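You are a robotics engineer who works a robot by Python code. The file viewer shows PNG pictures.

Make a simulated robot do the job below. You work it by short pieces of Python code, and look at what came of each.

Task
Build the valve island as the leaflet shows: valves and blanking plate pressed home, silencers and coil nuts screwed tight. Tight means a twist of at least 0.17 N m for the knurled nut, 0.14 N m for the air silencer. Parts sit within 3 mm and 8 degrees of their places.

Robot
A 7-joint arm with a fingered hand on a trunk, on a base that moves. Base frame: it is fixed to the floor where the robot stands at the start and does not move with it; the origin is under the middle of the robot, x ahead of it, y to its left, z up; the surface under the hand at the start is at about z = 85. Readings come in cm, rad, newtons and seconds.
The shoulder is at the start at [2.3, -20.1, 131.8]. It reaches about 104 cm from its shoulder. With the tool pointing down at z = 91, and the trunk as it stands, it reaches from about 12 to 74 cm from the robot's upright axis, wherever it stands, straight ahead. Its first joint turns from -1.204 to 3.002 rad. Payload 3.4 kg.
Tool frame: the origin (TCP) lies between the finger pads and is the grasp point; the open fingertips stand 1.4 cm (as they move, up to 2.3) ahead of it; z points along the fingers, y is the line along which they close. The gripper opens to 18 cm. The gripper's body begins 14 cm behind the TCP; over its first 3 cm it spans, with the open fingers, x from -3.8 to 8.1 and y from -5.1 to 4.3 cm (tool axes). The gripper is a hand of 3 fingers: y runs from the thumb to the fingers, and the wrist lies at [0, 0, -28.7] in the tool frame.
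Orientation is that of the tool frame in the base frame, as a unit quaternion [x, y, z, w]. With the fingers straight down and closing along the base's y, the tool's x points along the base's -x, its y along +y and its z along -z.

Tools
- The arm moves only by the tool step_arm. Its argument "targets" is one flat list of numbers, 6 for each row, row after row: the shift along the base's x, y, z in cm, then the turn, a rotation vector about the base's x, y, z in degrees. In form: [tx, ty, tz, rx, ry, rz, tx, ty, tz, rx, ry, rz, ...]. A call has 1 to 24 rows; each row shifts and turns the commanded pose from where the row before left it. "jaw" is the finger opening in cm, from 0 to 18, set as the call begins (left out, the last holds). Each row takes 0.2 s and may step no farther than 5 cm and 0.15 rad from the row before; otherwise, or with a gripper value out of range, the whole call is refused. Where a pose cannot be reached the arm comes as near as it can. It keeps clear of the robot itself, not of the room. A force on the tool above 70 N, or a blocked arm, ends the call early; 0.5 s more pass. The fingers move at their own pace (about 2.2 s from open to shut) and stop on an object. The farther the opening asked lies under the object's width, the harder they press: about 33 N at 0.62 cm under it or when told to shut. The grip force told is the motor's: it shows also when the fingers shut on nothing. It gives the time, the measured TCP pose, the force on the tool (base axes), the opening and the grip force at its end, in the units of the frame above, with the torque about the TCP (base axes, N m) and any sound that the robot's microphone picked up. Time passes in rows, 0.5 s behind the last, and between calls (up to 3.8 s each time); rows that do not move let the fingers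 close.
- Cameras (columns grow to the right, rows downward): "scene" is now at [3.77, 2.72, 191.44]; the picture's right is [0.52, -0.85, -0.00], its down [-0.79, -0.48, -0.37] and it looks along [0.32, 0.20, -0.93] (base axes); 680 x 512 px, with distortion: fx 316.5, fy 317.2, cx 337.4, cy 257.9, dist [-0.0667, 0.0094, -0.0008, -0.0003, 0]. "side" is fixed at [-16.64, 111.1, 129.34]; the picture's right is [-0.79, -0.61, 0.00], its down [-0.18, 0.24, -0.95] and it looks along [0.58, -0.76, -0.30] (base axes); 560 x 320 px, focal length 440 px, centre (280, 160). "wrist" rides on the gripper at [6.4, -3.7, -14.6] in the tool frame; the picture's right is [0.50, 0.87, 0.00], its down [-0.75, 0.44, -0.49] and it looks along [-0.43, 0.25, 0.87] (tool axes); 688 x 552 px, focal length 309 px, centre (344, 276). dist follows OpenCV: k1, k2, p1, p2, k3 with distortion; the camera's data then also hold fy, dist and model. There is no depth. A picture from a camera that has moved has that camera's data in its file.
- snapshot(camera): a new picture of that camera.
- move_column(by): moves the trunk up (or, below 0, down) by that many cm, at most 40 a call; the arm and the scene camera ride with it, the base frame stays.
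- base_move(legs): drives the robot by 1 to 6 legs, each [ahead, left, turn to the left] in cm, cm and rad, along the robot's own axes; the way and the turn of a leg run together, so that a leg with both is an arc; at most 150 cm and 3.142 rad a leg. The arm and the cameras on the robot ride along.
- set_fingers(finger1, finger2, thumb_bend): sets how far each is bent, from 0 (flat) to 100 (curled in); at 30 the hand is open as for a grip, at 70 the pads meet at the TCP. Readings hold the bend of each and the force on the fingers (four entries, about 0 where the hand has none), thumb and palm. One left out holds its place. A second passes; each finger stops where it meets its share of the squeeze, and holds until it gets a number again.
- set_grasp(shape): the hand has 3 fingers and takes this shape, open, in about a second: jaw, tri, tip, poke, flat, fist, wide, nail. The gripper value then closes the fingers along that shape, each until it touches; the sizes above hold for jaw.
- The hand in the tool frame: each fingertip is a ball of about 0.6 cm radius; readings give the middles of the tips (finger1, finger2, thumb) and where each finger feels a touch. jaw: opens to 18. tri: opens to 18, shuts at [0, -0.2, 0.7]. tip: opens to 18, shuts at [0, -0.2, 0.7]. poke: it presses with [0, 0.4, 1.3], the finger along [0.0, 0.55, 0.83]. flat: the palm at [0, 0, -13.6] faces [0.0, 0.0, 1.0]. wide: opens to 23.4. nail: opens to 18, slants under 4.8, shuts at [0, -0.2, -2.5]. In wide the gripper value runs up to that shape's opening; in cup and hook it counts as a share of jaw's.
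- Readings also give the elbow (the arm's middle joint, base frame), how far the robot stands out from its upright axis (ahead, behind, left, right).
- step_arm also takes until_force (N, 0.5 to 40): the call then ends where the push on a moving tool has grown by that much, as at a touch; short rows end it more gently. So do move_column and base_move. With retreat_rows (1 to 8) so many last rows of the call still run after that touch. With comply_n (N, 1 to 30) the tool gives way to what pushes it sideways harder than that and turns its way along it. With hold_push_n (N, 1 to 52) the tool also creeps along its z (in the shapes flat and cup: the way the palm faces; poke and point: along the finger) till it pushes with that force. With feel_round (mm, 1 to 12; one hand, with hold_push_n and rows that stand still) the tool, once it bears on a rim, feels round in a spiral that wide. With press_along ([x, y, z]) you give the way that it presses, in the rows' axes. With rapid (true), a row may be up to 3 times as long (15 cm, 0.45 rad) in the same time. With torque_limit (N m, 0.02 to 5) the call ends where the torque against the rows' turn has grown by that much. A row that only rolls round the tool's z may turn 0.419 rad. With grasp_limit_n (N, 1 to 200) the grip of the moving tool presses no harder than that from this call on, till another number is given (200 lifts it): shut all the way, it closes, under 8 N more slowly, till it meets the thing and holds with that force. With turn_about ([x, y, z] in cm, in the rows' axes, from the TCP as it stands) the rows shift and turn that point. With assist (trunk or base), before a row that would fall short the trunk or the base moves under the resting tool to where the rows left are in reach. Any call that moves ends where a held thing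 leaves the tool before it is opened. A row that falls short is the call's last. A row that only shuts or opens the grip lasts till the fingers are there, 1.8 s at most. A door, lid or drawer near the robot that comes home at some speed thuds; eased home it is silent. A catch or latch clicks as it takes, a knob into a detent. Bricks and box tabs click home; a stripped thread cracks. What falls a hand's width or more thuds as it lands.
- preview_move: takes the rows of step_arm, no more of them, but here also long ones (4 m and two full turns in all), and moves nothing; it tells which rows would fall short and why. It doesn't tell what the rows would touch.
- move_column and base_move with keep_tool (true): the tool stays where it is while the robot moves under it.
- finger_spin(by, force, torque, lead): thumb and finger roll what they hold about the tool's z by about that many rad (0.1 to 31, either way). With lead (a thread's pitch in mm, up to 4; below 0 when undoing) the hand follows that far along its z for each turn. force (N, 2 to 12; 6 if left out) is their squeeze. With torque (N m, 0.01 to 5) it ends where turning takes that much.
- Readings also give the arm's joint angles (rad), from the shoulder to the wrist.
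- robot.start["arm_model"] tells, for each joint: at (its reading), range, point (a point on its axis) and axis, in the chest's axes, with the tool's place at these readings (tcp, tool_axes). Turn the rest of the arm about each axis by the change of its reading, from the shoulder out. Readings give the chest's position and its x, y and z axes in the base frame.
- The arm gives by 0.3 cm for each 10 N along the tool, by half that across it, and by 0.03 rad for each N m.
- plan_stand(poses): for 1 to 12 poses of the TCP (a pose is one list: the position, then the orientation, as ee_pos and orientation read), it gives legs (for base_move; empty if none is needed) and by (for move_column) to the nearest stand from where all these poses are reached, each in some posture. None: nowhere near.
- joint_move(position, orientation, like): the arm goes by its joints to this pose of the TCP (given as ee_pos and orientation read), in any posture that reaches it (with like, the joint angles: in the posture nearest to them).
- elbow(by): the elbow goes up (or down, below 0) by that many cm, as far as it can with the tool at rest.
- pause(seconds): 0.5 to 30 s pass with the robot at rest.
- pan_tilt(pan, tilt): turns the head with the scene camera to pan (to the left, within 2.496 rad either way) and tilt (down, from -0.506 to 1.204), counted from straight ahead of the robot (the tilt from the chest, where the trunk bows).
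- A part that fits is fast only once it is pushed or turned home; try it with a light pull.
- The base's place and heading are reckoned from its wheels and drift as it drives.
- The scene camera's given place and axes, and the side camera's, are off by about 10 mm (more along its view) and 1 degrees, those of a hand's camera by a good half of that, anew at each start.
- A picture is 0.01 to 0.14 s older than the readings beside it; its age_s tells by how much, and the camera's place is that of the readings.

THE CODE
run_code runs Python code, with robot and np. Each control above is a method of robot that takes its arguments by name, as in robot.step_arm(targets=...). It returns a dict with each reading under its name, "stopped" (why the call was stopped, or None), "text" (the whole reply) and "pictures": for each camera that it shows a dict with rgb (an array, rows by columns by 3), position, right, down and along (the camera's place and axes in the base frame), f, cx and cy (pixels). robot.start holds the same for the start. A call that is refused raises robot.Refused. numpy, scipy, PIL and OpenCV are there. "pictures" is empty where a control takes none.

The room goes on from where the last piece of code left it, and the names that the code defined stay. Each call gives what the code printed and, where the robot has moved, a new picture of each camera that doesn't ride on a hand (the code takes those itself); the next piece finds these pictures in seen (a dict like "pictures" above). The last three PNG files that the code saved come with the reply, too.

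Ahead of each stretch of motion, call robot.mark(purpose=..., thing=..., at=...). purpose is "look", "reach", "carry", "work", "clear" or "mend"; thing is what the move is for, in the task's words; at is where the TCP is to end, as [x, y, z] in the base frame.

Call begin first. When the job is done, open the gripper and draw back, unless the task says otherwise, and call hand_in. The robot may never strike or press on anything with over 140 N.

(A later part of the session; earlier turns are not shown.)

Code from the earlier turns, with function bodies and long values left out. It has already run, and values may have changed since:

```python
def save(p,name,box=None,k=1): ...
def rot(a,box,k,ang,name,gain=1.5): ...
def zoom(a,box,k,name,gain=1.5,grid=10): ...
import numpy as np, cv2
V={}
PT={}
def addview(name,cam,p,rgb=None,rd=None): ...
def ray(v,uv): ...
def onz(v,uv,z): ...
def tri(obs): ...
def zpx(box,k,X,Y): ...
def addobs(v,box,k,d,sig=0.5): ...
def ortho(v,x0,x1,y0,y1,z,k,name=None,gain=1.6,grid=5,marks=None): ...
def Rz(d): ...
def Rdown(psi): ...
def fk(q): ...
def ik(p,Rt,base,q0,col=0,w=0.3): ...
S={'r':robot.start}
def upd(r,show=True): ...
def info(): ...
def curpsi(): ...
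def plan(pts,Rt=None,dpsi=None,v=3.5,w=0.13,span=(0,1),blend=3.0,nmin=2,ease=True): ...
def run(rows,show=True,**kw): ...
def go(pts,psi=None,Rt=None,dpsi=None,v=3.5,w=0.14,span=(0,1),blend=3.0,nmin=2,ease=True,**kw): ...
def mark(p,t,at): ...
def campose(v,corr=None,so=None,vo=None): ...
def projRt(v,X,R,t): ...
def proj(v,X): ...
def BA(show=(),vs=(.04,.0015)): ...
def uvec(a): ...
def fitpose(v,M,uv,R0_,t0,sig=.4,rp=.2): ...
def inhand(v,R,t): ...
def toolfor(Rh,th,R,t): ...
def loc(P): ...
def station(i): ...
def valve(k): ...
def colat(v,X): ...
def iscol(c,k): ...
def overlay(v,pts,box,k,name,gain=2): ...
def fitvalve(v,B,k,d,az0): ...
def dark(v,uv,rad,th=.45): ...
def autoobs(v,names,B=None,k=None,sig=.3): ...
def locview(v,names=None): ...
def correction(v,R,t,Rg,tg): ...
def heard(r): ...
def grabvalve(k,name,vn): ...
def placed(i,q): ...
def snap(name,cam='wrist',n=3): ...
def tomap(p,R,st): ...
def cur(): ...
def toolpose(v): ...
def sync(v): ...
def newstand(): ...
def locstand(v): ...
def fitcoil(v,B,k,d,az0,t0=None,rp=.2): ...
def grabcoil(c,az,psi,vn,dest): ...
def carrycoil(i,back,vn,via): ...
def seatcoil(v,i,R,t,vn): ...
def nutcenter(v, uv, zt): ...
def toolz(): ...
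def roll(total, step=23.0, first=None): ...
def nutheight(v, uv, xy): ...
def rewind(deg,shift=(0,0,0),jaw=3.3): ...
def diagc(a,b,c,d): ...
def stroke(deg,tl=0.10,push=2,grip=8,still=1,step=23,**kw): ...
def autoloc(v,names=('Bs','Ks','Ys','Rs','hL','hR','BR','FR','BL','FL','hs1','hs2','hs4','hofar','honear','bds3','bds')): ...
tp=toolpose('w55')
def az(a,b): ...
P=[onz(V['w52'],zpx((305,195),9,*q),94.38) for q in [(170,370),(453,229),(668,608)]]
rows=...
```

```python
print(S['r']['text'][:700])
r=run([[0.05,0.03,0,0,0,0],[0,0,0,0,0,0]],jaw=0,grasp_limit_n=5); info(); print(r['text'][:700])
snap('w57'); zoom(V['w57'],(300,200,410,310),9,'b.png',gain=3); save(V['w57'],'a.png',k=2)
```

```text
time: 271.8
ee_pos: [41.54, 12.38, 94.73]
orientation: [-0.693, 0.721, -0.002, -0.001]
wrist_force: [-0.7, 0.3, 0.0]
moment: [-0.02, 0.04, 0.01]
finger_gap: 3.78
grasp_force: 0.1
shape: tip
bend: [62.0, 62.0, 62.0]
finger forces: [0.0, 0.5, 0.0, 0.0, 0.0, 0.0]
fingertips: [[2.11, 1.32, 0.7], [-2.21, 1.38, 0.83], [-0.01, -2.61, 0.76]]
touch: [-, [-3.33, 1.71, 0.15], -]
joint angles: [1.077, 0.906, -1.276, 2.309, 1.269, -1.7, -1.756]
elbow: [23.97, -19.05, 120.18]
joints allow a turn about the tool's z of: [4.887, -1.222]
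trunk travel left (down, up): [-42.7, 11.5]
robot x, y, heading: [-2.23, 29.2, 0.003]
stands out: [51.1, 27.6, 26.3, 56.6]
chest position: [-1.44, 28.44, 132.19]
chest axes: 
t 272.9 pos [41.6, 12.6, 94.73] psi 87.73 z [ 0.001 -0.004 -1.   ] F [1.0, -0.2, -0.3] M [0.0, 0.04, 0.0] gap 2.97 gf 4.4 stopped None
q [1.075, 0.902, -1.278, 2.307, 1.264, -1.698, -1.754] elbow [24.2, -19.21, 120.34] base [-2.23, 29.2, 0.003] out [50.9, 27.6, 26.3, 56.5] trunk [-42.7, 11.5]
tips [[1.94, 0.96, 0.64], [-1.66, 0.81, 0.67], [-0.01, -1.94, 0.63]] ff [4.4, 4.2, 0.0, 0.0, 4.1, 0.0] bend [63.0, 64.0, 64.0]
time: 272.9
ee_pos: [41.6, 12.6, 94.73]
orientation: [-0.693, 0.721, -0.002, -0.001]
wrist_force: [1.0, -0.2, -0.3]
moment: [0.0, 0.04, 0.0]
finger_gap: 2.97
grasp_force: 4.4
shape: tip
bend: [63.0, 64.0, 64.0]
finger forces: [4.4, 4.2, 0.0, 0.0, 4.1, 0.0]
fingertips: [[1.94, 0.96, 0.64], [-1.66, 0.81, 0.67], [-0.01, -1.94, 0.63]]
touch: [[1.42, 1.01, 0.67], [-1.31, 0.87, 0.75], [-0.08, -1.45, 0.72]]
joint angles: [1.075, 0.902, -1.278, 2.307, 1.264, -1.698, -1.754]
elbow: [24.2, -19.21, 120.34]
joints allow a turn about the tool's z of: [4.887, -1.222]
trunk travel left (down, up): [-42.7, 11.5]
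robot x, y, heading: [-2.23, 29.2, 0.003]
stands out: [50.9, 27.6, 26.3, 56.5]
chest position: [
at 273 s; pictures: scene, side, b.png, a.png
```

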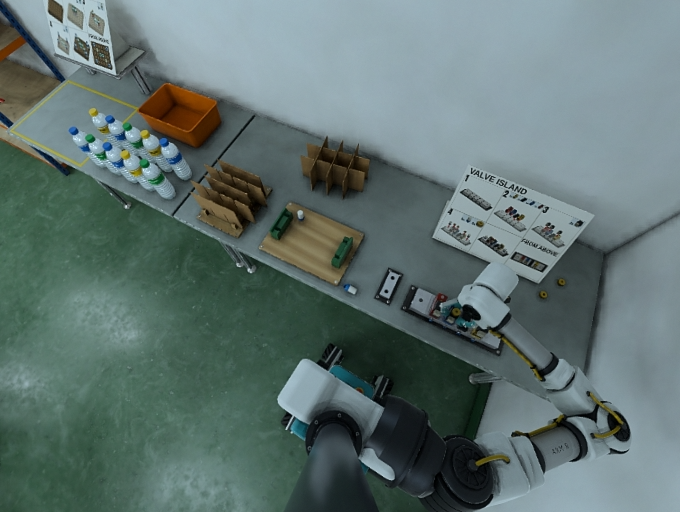

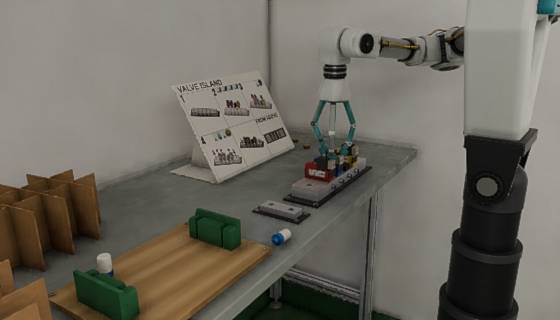

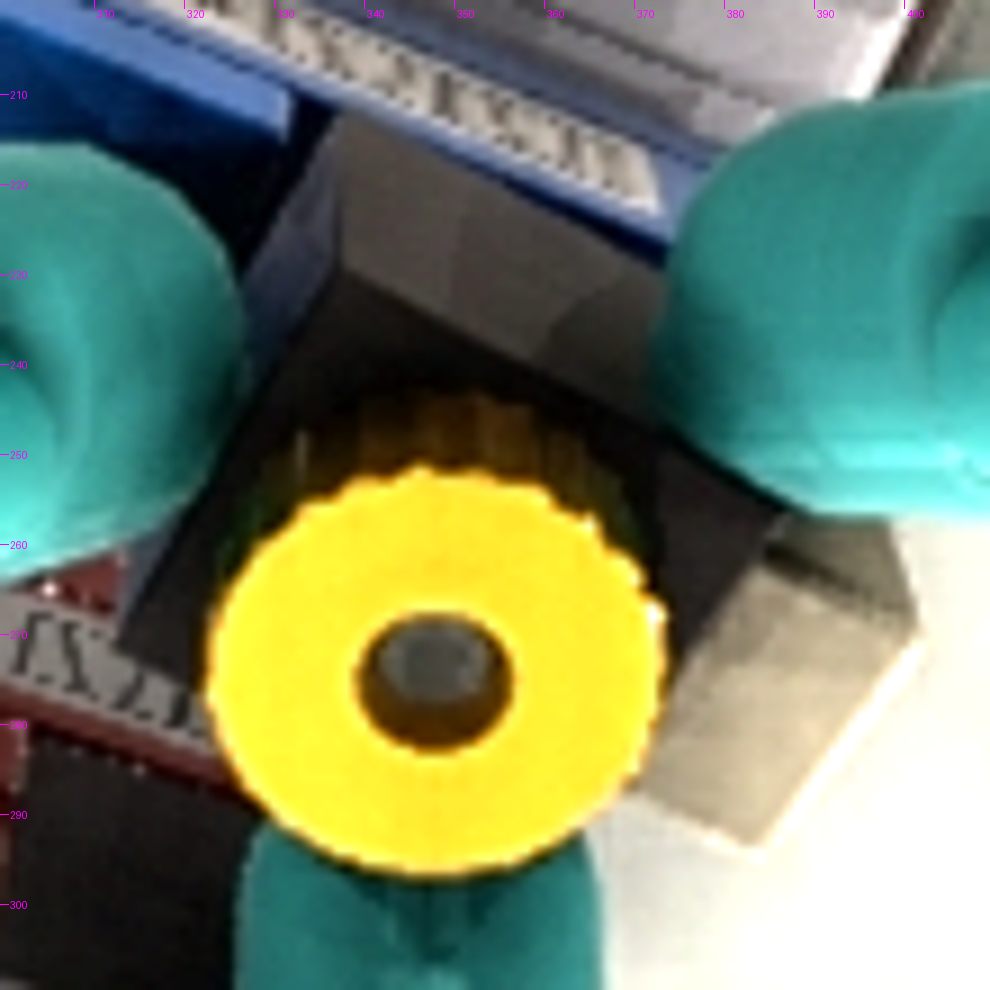

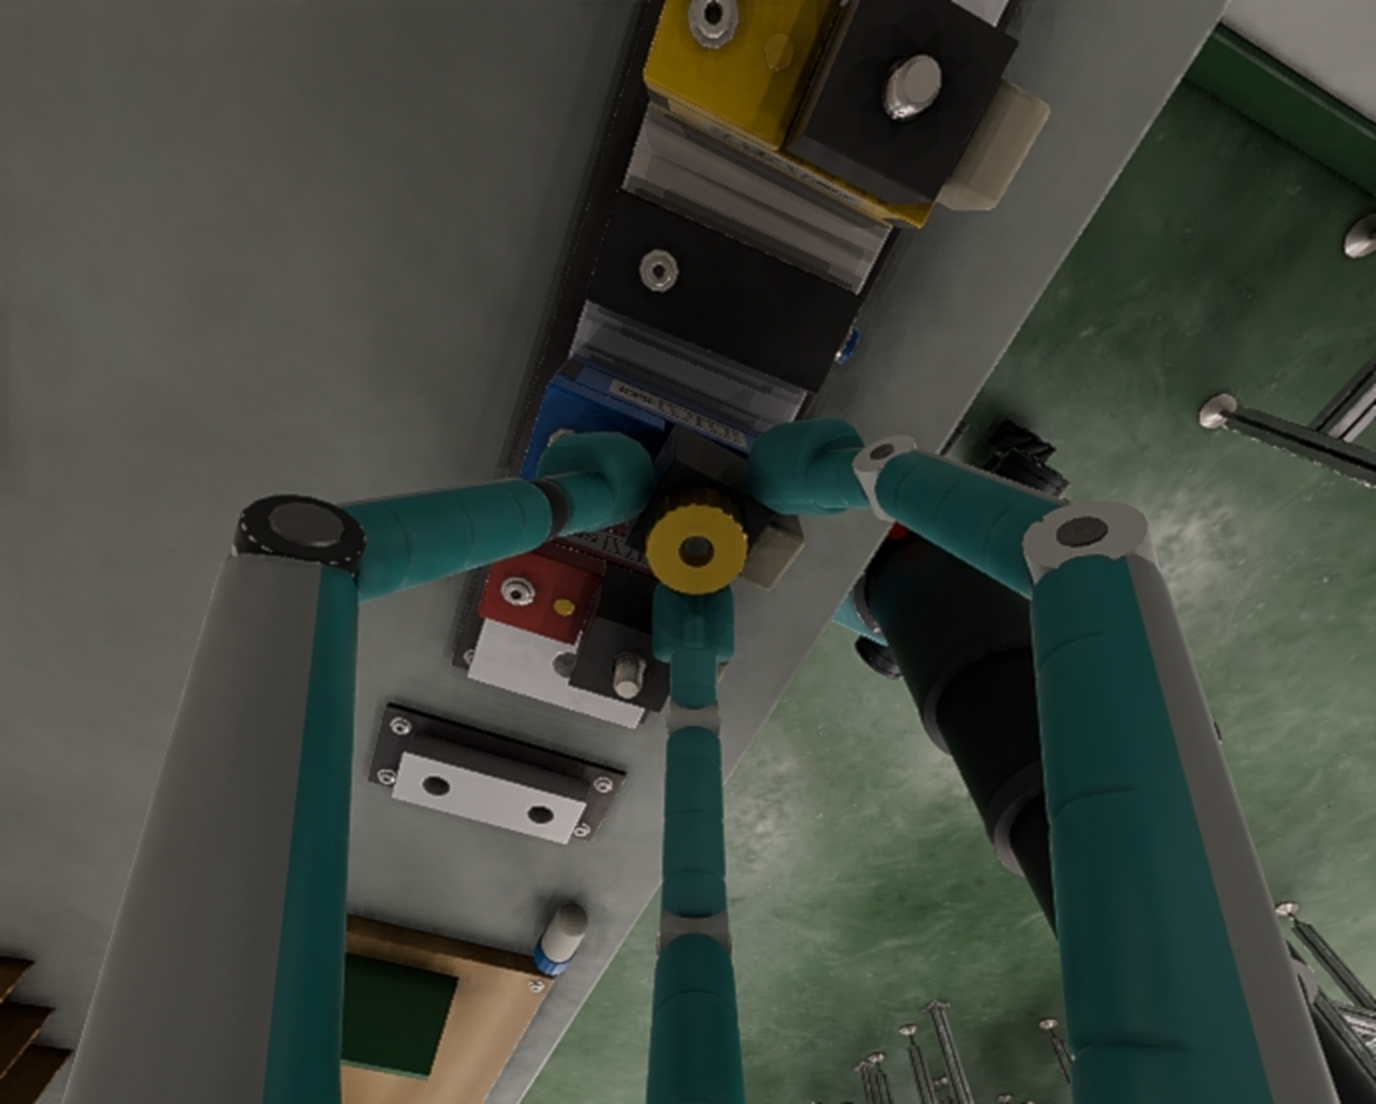

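```python
autoobs('w57',{'Ks':(659,270),'Rs':(517,592),'hs1':(399,725),'hs2':(386,777),'hs4':(582,831),'hofar':(436,785),'honear':(539,814),'bds3':(536,986)})
addobs('w57',(0,0),2,{'Yst':(921,77),'Rst':(626,688)},sig=0.7)
locview('w57'); tp=toolpose('w57'); print(tp)
P=[onz(V['w57'],zpx((300,200),9,*q),94.38) for q in [(115,645),(342,265),(785,515)]]
a=[az(P[2],P[1]),az(P[1],P[0])-90]; print(np.round(P,2),a)
d=4.95-np.mean(a); print(d)
assert 4<d<10
r=run([[0,0,0,0,0,d*0.3],[0,0,0,0,0,d*0.45],[0,0,0,0,0,d*0.25+0.3]]); info()
snap('w58'); zoom(V['w58'],(300,200,410,310),9,'b.png',gain=3); save(V['w58'],'a.png',k=2)
```

```text
[('Ks', [-0.0, 0.8]), ('Rs', [-0.4, 1.5]), ('hs1', [0.4, 2.0]), ('hs2', [0.2, 1.3]), ('hs4', [-0.9, 0.7]), ('hofar', [0.2, 0.5]), ('honear', [0.8, 0.4]), ('bds3', [-0.3, -1.5])]
view off [-0.057 -0.053 -0.054  0.003  0.     0.   ] [('Ks', 0.3), ('Rs', 0.2), ('hs1', 0.4), ('hs2', 0.5), ('hs4', 0.2), ('hofar', 0.1), ('honear', 0.1), ('bds3', 2.2), ('Yst', 3.5), ('Rst', 0.7)]
(array([41.671, 12.335, 94.568]), array([[-0.043, -0.999, -0.001],
       [-0.999,  0.043, -0.005],
       [ 0.005,  0.001, -1.   ]]))
[[43.18 13.53 94.38]
 [43.07 10.84 94.38]
 [40.16 10.99 94.38]] [np.float64(-3.049260799374517), np.float64(-2.196397821238392)]
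7.572829310306455
t 274.8 pos [41.62, 12.62, 94.78] psi 95.27 z [ 0.    -0.003 -1.   ] F [1.1, -0.1, -1.9] M [0.02, 0.01, 0.03] gap 2.9 gf 5.0 stopped None
q [1.084, 0.906, -1.283, 2.306, 1.272, -1.693, -1.887] elbow [24.06, -18.99, 120.62] base [-2.23, 29.2, 0.003] out [50.9, 27.6, 26.3, 56.6] trunk [-42.7, 11.5]
tips [[1.94, 0.96, 0.64], [-1.69, 1.01, 0.73], [-0.01, -1.94, 0.63]] ff [4.9, 5.0, 0.0, 0.0, 4.1, 0.0] bend [63.0, 64.0, 64.0]
at 275 s; pictures: scene, side, b.png, a.png
```

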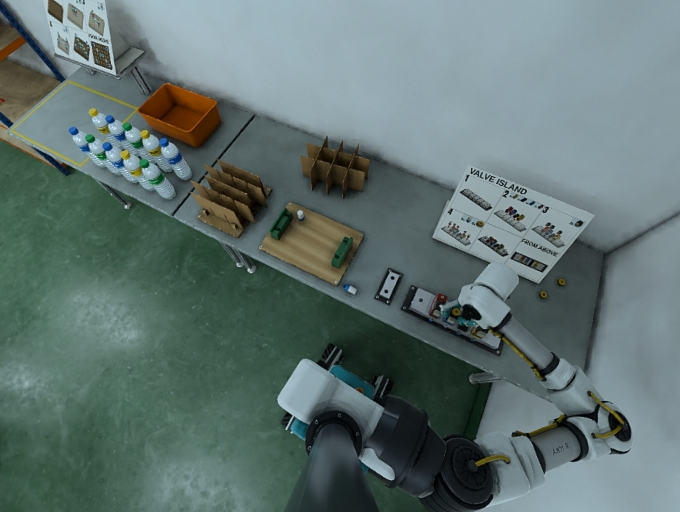

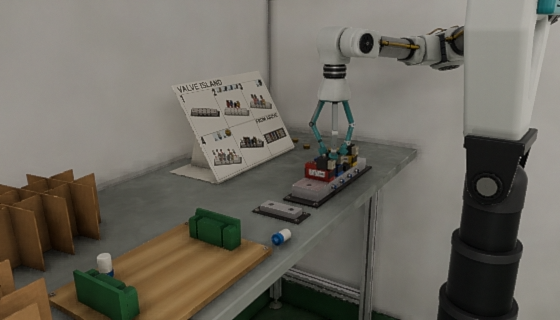

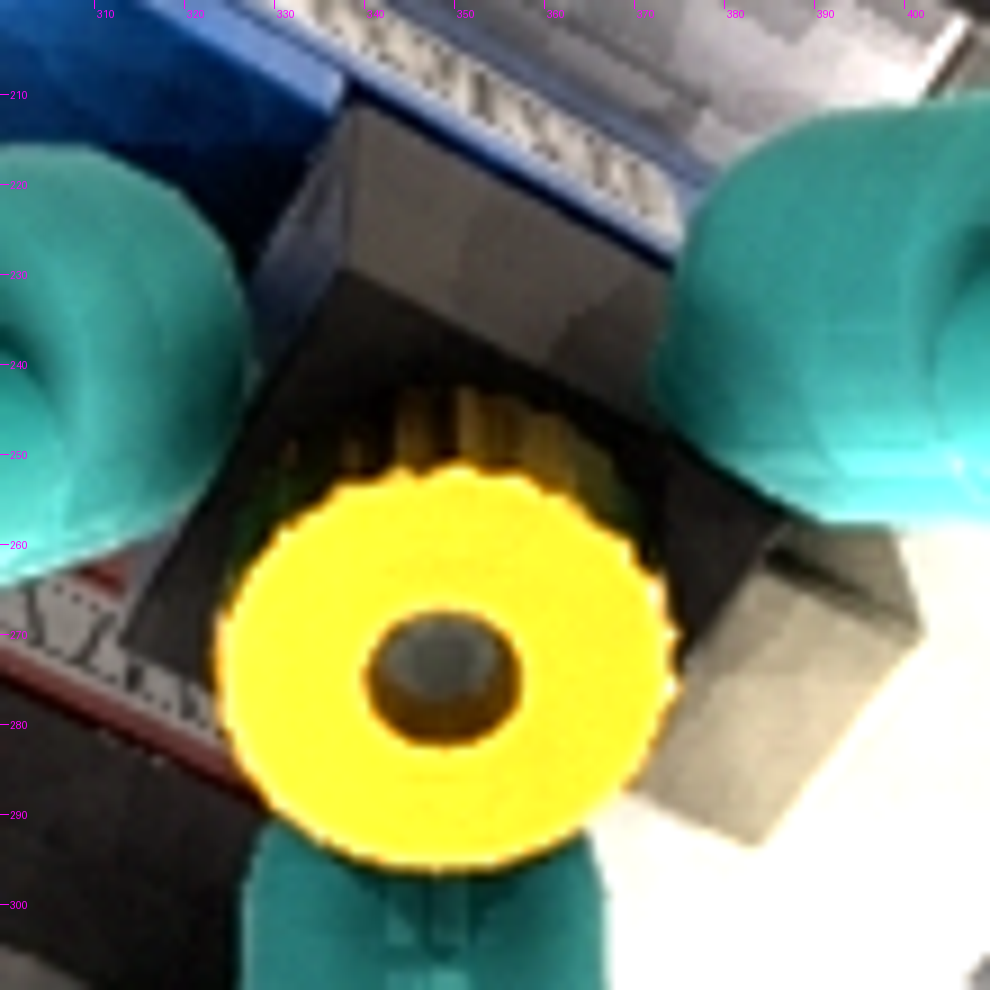

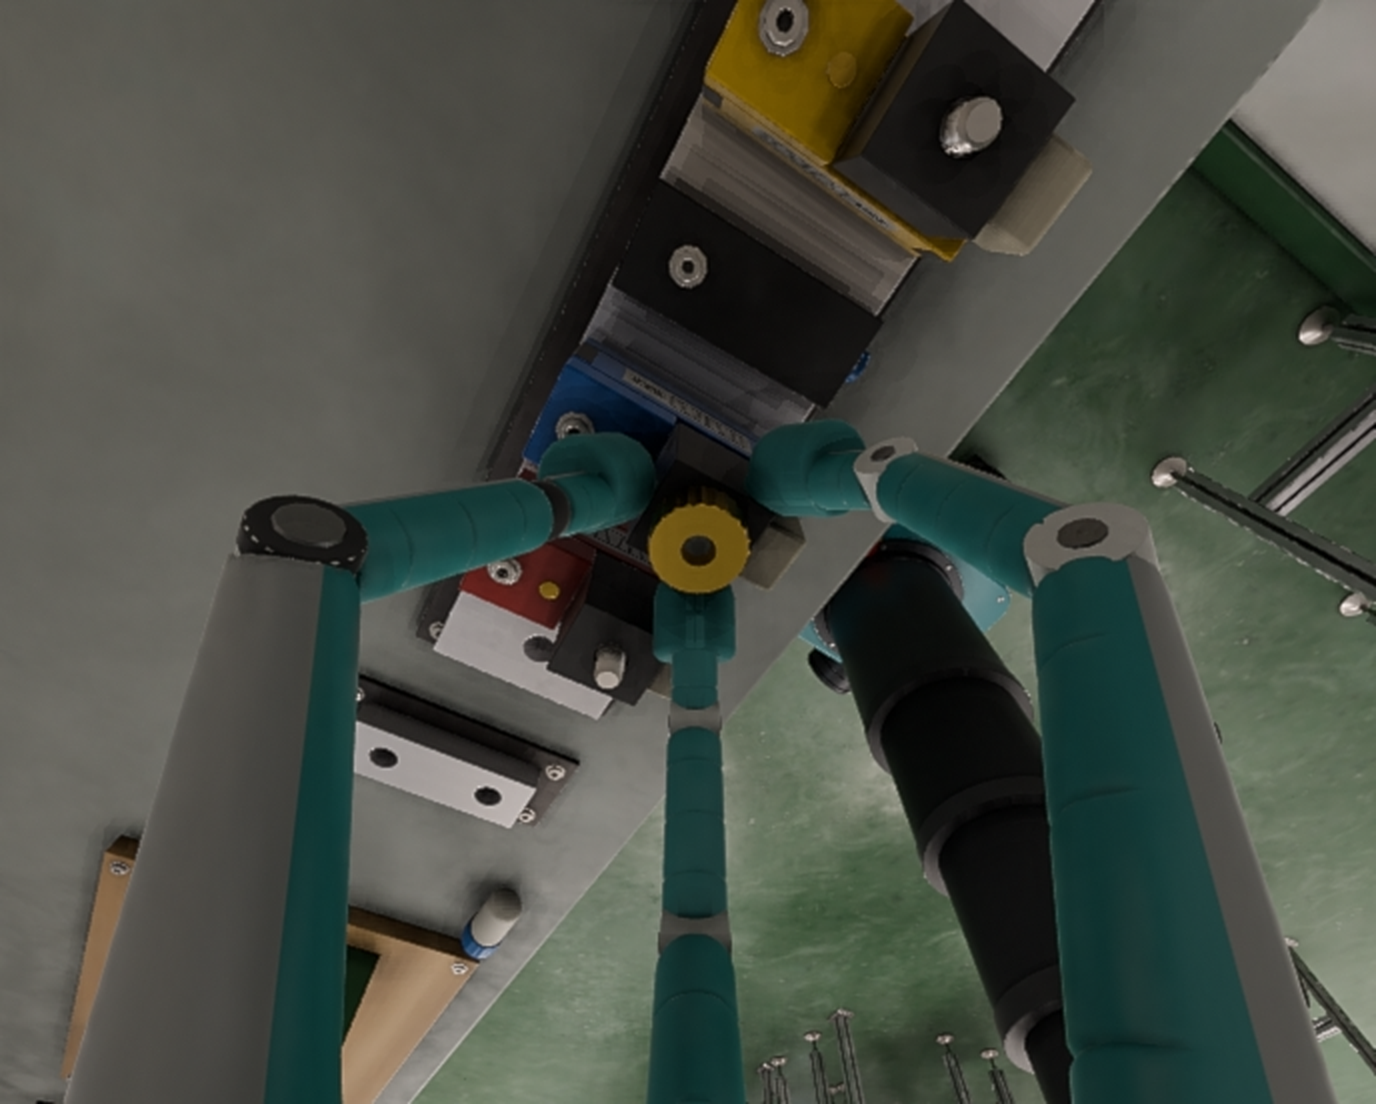

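```python
mark('work','knurled nut',[41.65,12.5,96.25])
r=run([[0,0,0,0,0,0],[0,-0.03,0.4,0,0,0],[0,-0.03,0.6,0,0,0],[0,0,0.45,0,0,0]],jaw=3.45); info()
snap('w59'); zoom(V['w59'],(300,200,410,310),9,'b.png',gain=3); save(V['w59'],'a.png',k=2)
```

```text
t 276.9 pos [41.56, 12.44, 96.27] psi 95.27 z [ 0.    -0.003 -1.   ] F [0.3, -1.4, -0.2] M [0.01, 0.01, 0.01] gap 3.6 gf 0.0 stopped None
q [1.107, 0.908, -1.264, 2.314, 1.309, -1.714, -1.881] elbow [24.3, -19.15, 121.14] base [-2.23, 29.2, 0.003] out [51.2, 27.6, 26.3, 56.6] trunk [-42.7, 11.5]
tips [[2.11, 1.14, 0.69], [-2.01, 0.99, 0.66], [0.07, -2.42, 0.75]] ff [0.1, 0.0, 0.0, 0.0, 0.0, 0.0] bend [63.0, 63.0, 62.0]
at 277 s; pictures: scene, side, b.png, a.png
```

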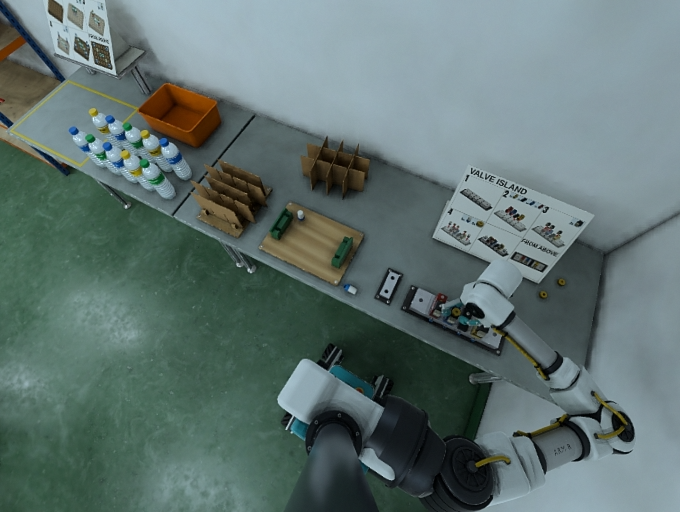

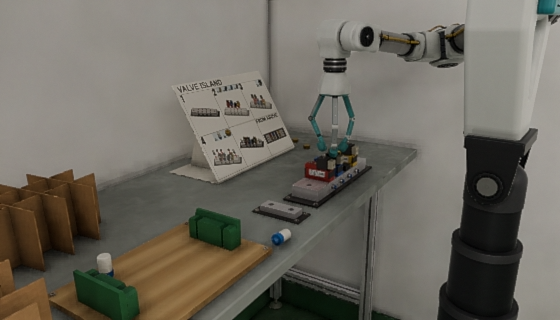

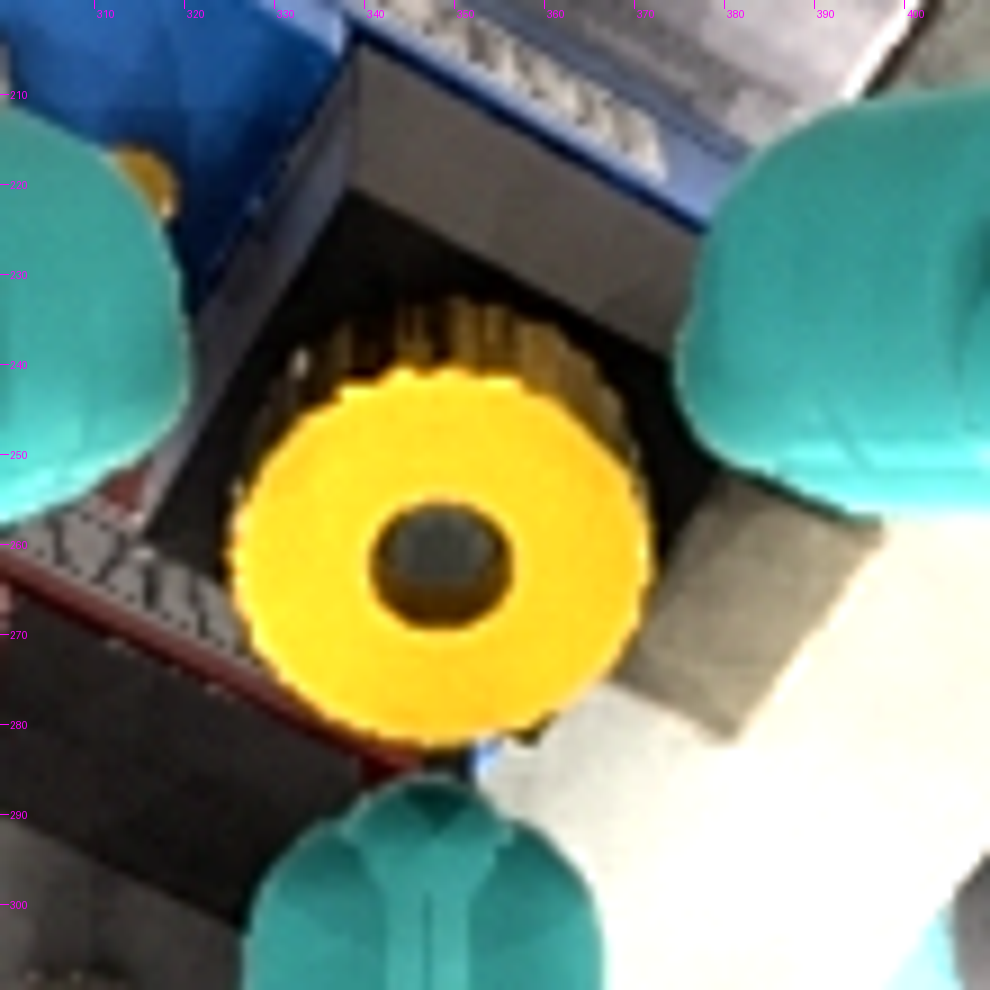

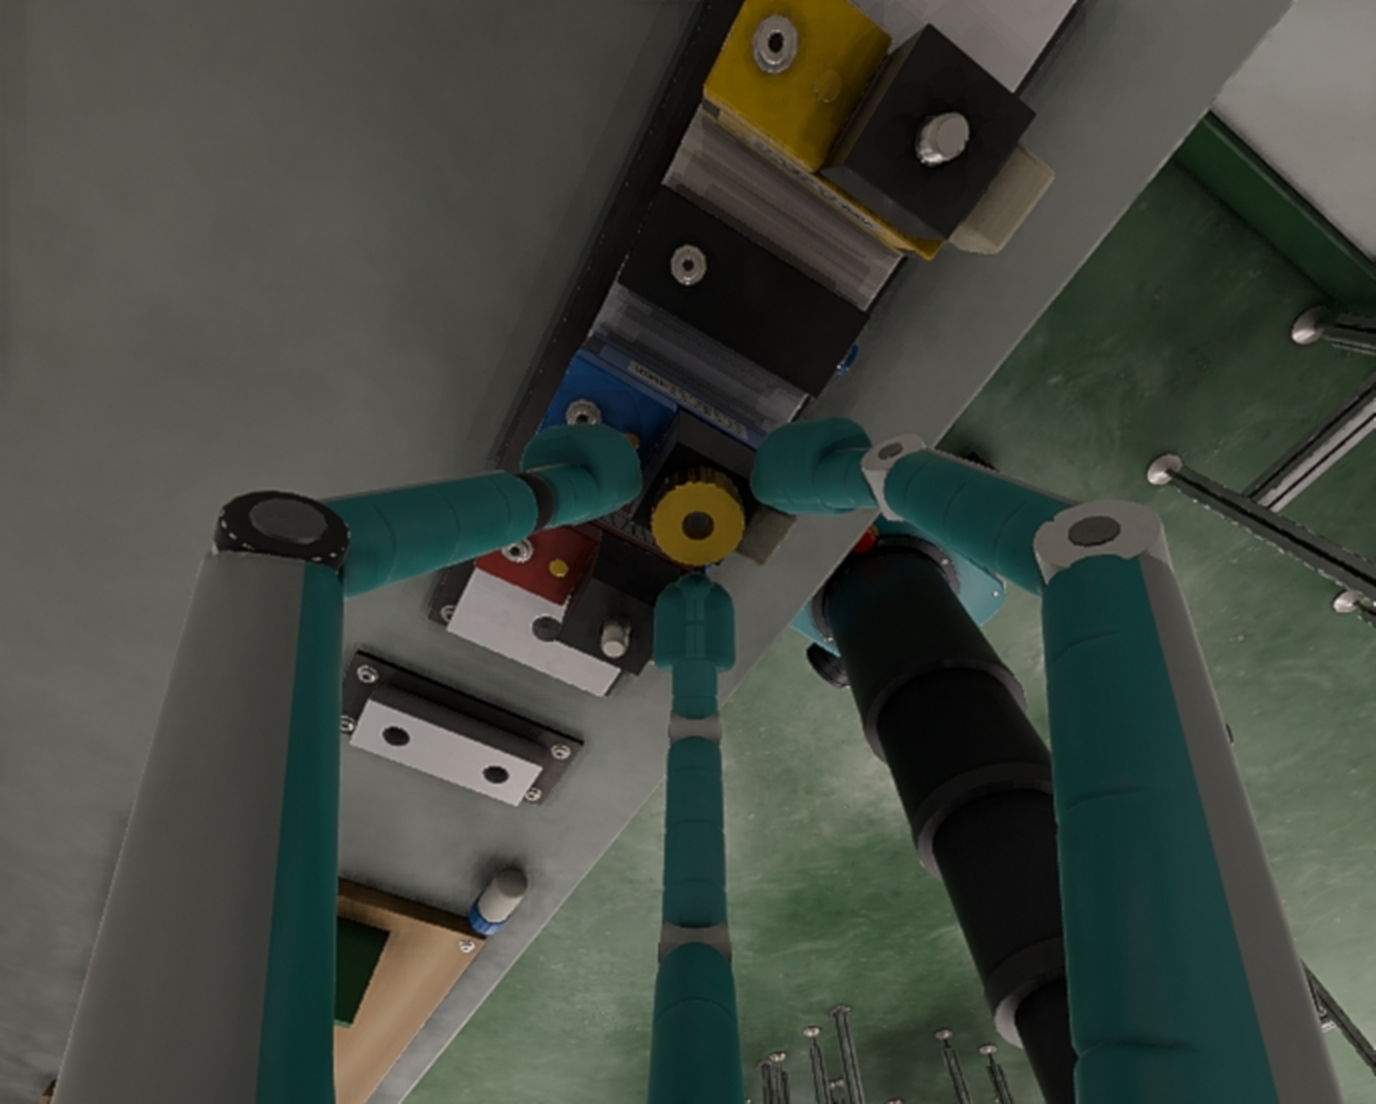

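```python
autoobs('w59',{'Ks':(688,264),'Ys':(776,42),'Rs':(517,550),'hs1':(367,674),'hs4':(533,794),'hofar':(396,735),'honear':(496,774)})
locview('w59'); tp=toolpose('w59'); print(tp)
print('nut',nutheight('w59',zpx((300,200),9,441,566),np.array([41.71,12.33])))
P=[onz(V['w59'],zpx((300,200),9,*q),94.38) for q in [(140,538),(352,187),(672,365)]]
print([az(P[2],P[1]),az(P[1],P[0])-90])
print(2*(proj(V['w59'],PT['Yst'])+.5),2*(proj(V['w59'],PT['Rst'])+.5))
zoom(V['w59'],(400,5,535,135),7,'a.png',gain=2.2)
zoom(V['w59'],(265,270,345,350),11,'b.png',gain=2.5)
```

```text
[('Ks', [0.2, 0.7]), ('Ys', [-0.0, 0.4]), ('Rs', [-0.9, 0.7]), ('hs1', [-0.4, 1.6]), ('hs4', [0.6, -2.7]), ('hofar', [0.1, 0.7]), ('honear', [0.0, 0.3])]
view off [-0.009 -0.169  0.058  0.002  0.003 -0.001] [('Ks', 0.1), ('Ys', 0.0), ('Rs', 0.1), ('hs1', 0.2), ('hs4', 3.6), ('hofar', 0.3), ('honear', 0.5)]
(array([41.764, 12.29 , 96.134]), array([[ 0.087, -0.996, -0.007],
       [-0.996, -0.087, -0.002],
       [ 0.001,  0.007, -1.   ]]))
nut (array([41.715, 12.334, 95.504]), np.float64(0.006641927639762016))
[np.float64(5.024271066158634), np.float64(4.732868703176393)]
[951.873 138.354] [614.48  647.623]
at 277 s; pictures: a.png, b.png
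```

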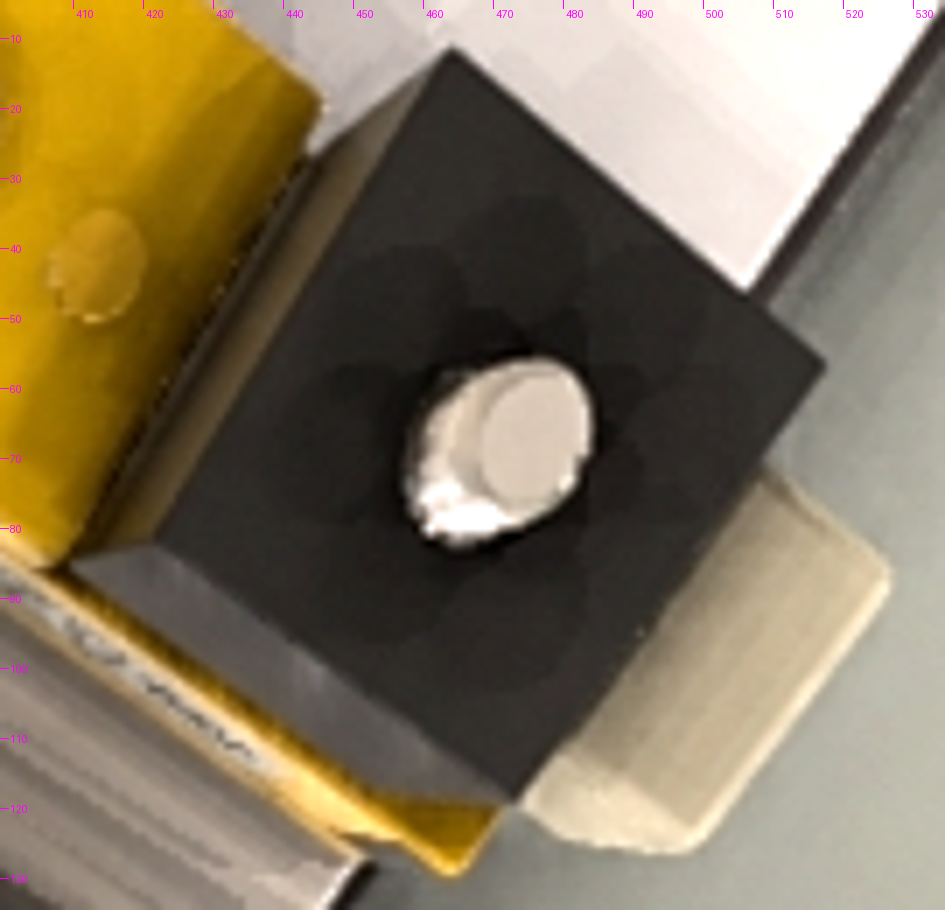

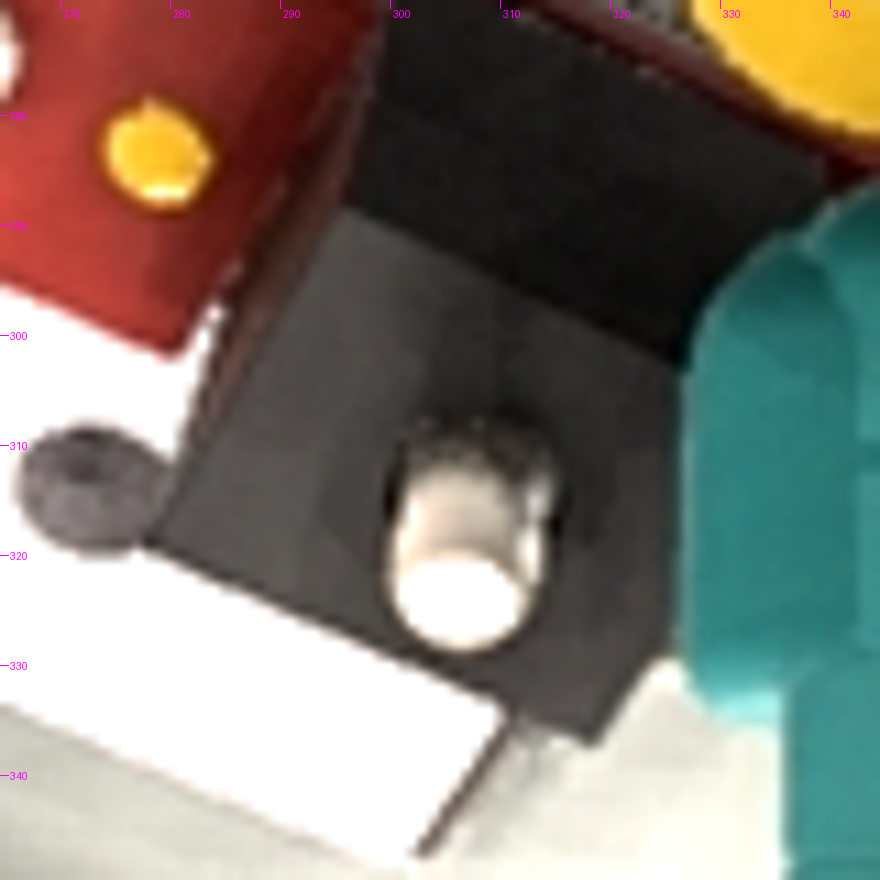

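```python
P=[onz(V['w59'],zpx((265,270),11,*q),94.38) for q in [(342,205),(141,543),(596,746),(685,368)]]
print('red',np.round([az(P[0],P[1])-90,az(P[2],P[1]),az(P[3],P[0])],1))
P=[onz(V['w59'],zpx((400,5),7,*q),94.38) for q in [(453,45),(826,365),(517,800),(155,543)]]
print('yellow',np.round([az(P[1],P[0]),az(P[2],P[3]),az(P[0],P[3])-90,az(P[1],P[2])-90],1))
rows=[[-0.05,0.04,-0.1,0,0,0],[0,0,0,0,0,0]]+roll(260,15)
r=run(rows,jaw=0,grasp_limit_n=8,torque_limit=0.12); info(); print(r['text'][:750])
snap('w60'); zoom(V['w60'],(300,200,410,310),9,'b.png',gain=3); save(V['w60'],'a.png',k=2)
```

```text
red [4.9 4.8 5.1]
yellow [4.6 5.9 5.  4.6]
t 280.4 pos [41.61, 12.63, 96.02] psi -47.90 z [-0.009  0.009 -1.   ] F [-1.1, 1.7, 0.3] M [0.01, -0.01, 0.06] gap 2.24 gf 7.7 stopped stopped in row 14: the torque grew by the amount asked; the commanded pose is now the measured one
q [0.967, 0.867, -1.098, 2.311, 1.278, -1.81, 0.588] elbow [23.58, -18.5, 117.61] base [-2.23, 29.2, 0.003] out [50.3, 27.6, 26.3, 56.0] trunk [-42.5, 11.7]
tips [[0.74, 1.12, 0.51], [-1.4, 1.07, 0.64], [0.06, -1.6, 0.69]] ff [2.9, 9.6, 0.0, 0.0, 10.3, 0.0] bend [68.0, 65.0, 65.0]
time: 280.4
ee_pos: [41.61, 12.63, 96.02]
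orientation: [0.406, 0.914, 0.002, -0.006]
wrist_force: [-1.1, 1.7, 0.3]
moment: [0.01, -0.01, 0.06]
finger_gap: 2.24
grasp_force: 7.7
shape: tip
bend: [68.0, 65.0, 65.0]
finger forces: [2.9, 9.6, 0.0, 0.0, 10.3, 0.0]
fingertips: [[0.74, 1.12, 0.51], [-1.4, 1.07, 0.64], [0.06, -1.6, 0.69]]
touch: [[0.51, 0.87, 0.49], [-1.21, 0.77, 0.65], [-0.14, -1.28, 0.7]]
joint angles: [0.967, 0.867, -1.098, 2.311, 1.278, -1.81, 0.588]
elbow: [23.58, -18.5, 117.61]
joints allow a turn about the tool's z of: [2.443, -3.491]
trunk travel left (down, up): [-42.5, 11.7]
robot x, y, heading: [-2.23, 29.2, 0.003]
stands out: [50.3, 27.6, 26.3, 56.0]
chest position: [-1.49, 28.4, 131.82]
chest axes: [[0.9999, 0.0088, -0
at 280 s; pictures: scene, side, b.png, a.png
```

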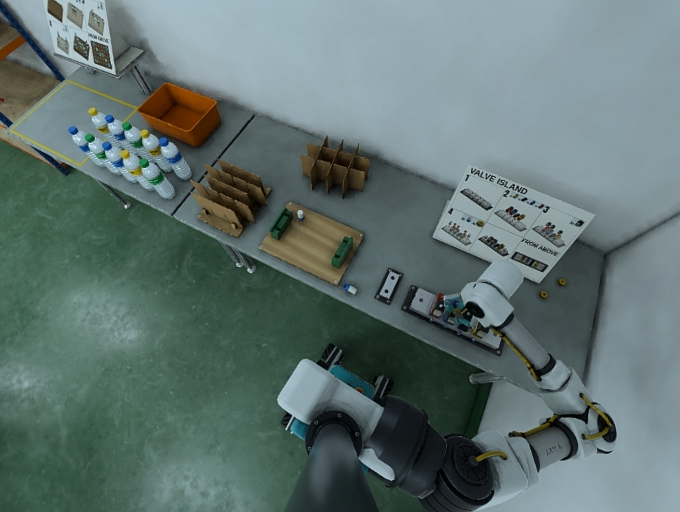

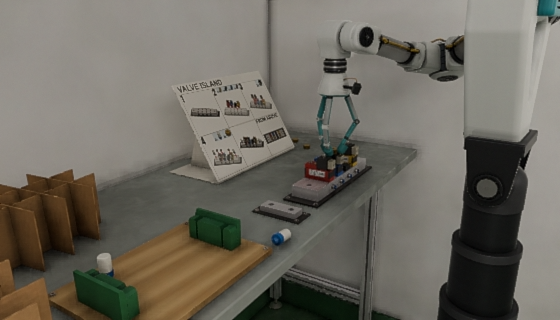

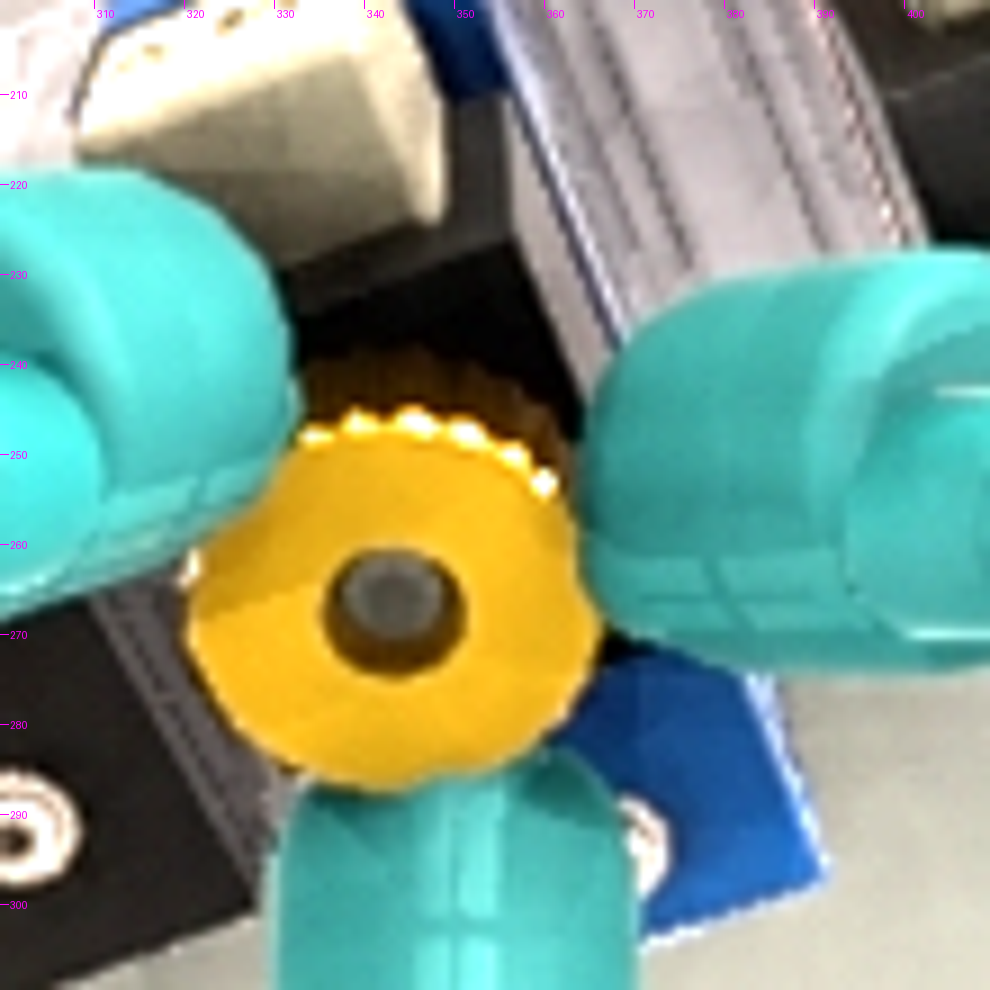

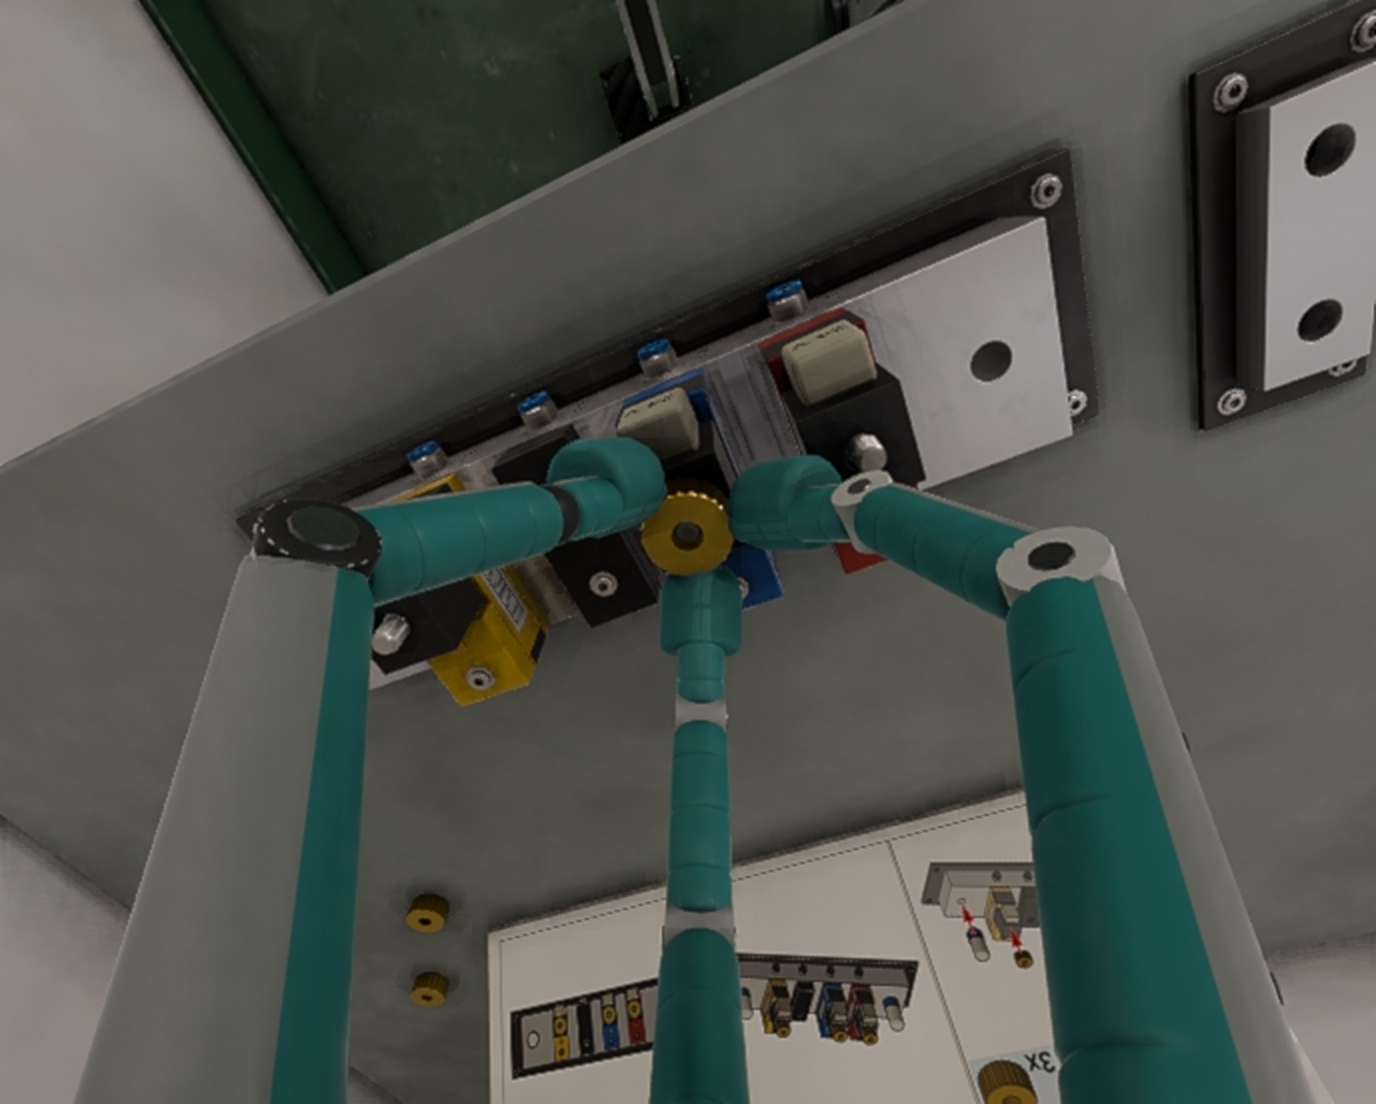

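```python
autoobs('w60',{'Ks':(603,584),'Ys':(480,680),'hs1':(1231,401),'hL':(991,360),'hofar':(1319,320),'honear':(1330,149),'FL':(1047,189),'nut2':(425,921),'nut3':(427,994)})
locview('w60'); tp=toolpose('w60'); print(tp)
print('nut',nutheight('w60',zpx((300,200),9,394,613),np.array([41.71,12.33])))
P=[onz(V['w60'],zpx((300,200),9,*q),94.38) for q in [(305,315),(512,240),(580,400)]]
print([az(P[0],P[1])-90,az(P[1],P[2])])
```

```text
honear not found
[('Ks', [-0.0, 1.5]), ('Ys', [-0.6, 1.1]), ('hs1', [2.3, 1.0]), ('hL', [0.2, 0.6]), ('hofar', [0.5, 0.2]), ('FL', [1.0, 1.0]), ('nut2', [-0.0, 0.4]), ('nut3', [-0.0, 2.0])]
view off [-0.16   0.014  0.016  0.001  0.001 -0.003] [('Ks', 0.1), ('Ys', 0.1), ('hs1', 0.1), ('hL', 0.3), ('hofar', 0.2), ('FL', 0.2), ('nut2', 0.1), ('nut3', 0.0)]
(array([41.518, 12.571, 95.996]), array([[-0.667,  0.745, -0.008],
       [ 0.745,  0.667,  0.012],
       [ 0.014,  0.002, -1.   ]]))
nut (array([41.681, 12.243, 95.59 ]), np.float64(0.09158609219391281))
[np.float64(2.9919323329432785), np.float64(5.1357325507824045)]
at 280 s; pictures: none, as the robot has not moved
```

```python
r=run([[0.09,-0.12,0,-0.3,-0.2,0],[0.1,-0.12,0,-0.3,-0.2,0]],jaw=3.1)
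r=run([[0,0,0,0,0,0]]*2,jaw=0,grasp_limit_n=18); info(); print(r['text'][:620])
def Mmean(n=12):
    L=[robot.snapshot(camera='side') for i in range(n)]
    if 'moment' not in L[0]: return None
    M=np.array([x['moment'] for x in L]); F=np.array([x['wrist_force'] for x in L])
    print('M',M.mean(0).round(3),'sd',M.std(0).round(3),'F',F.mean(0).round(2),'t',L[0].get('time'),L[-1].get('time'))
    return M.mean(0)
Mmean()
snap('w61'); zoom(V['w61'],(300,200,410,310),9,'b.png',gain=3)
```

```text
t 281.4 pos [41.84, 12.26, 96.16] psi -47.65 z [-0.001 -0.006 -1.   ] F [-0.3, 0.2, -0.3] M [0.02, 0.01, 0.01] gap 3.02 gf 0.0 stopped None
t 282.5 pos [41.86, 12.23, 96.13] psi -47.65 z [-0.001 -0.006 -1.   ] F [0.4, -0.7, 0.3] M [0.0, -0.02, 0.01] gap 2.0 gf 12.6 stopped None
q [1.019, 0.885, -1.162, 2.311, 1.283, -1.778, 0.595] elbow [23.85, -18.78, 119.24] base [-2.23, 29.2, 0.003] out [50.3, 27.6, 26.3, 56.4] trunk [-42.5, 11.7]
tips [[1.46, 1.02, 0.69], [-1.17, 0.68, 0.66], [0.07, -1.49, 0.71]] ff [12.1, 10.1, 0.1, 0.1, 12.2, 0.0] bend [65.0, 67.0, 66.0]
time: 282.5
ee_pos: [41.86, 12.23, 96.13]
orientation: [0.404, 0.915, -0.003, 0.001]
wrist_force: [0.4, -0.7, 0.3]
mean force: [0.25, -0.16, 0.14]
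moment: [0.0, -0.02, 0.01]
finger_gap: 2.0
grasp_force: 12.6
shape: tip
bend: [65.0, 67.0, 66.0]
finger forces: [12.1, 10.1, 0.1, 0.1, 12.2, 0.0]
fingertips: [[1.46, 1.02, 0.69], [-1.17, 0.68, 0.66], [0.07, -1.49, 0.71]]
touch: [[1.21, 0.83, 0.72], [-0.92, 0.62, 0.79], [0.09, -1.29, 0.72]]
joint angles: [1.019, 0.885, -1.162, 2.311, 1.283, -1.778, 0.595]
elbow: [23.85, -18.78, 119.24]
joints allow a turn about the tool's z of: [2.443, -3.665]
trunk travel left (down, u
at 283 s; pictures: scene, side, b.png
```

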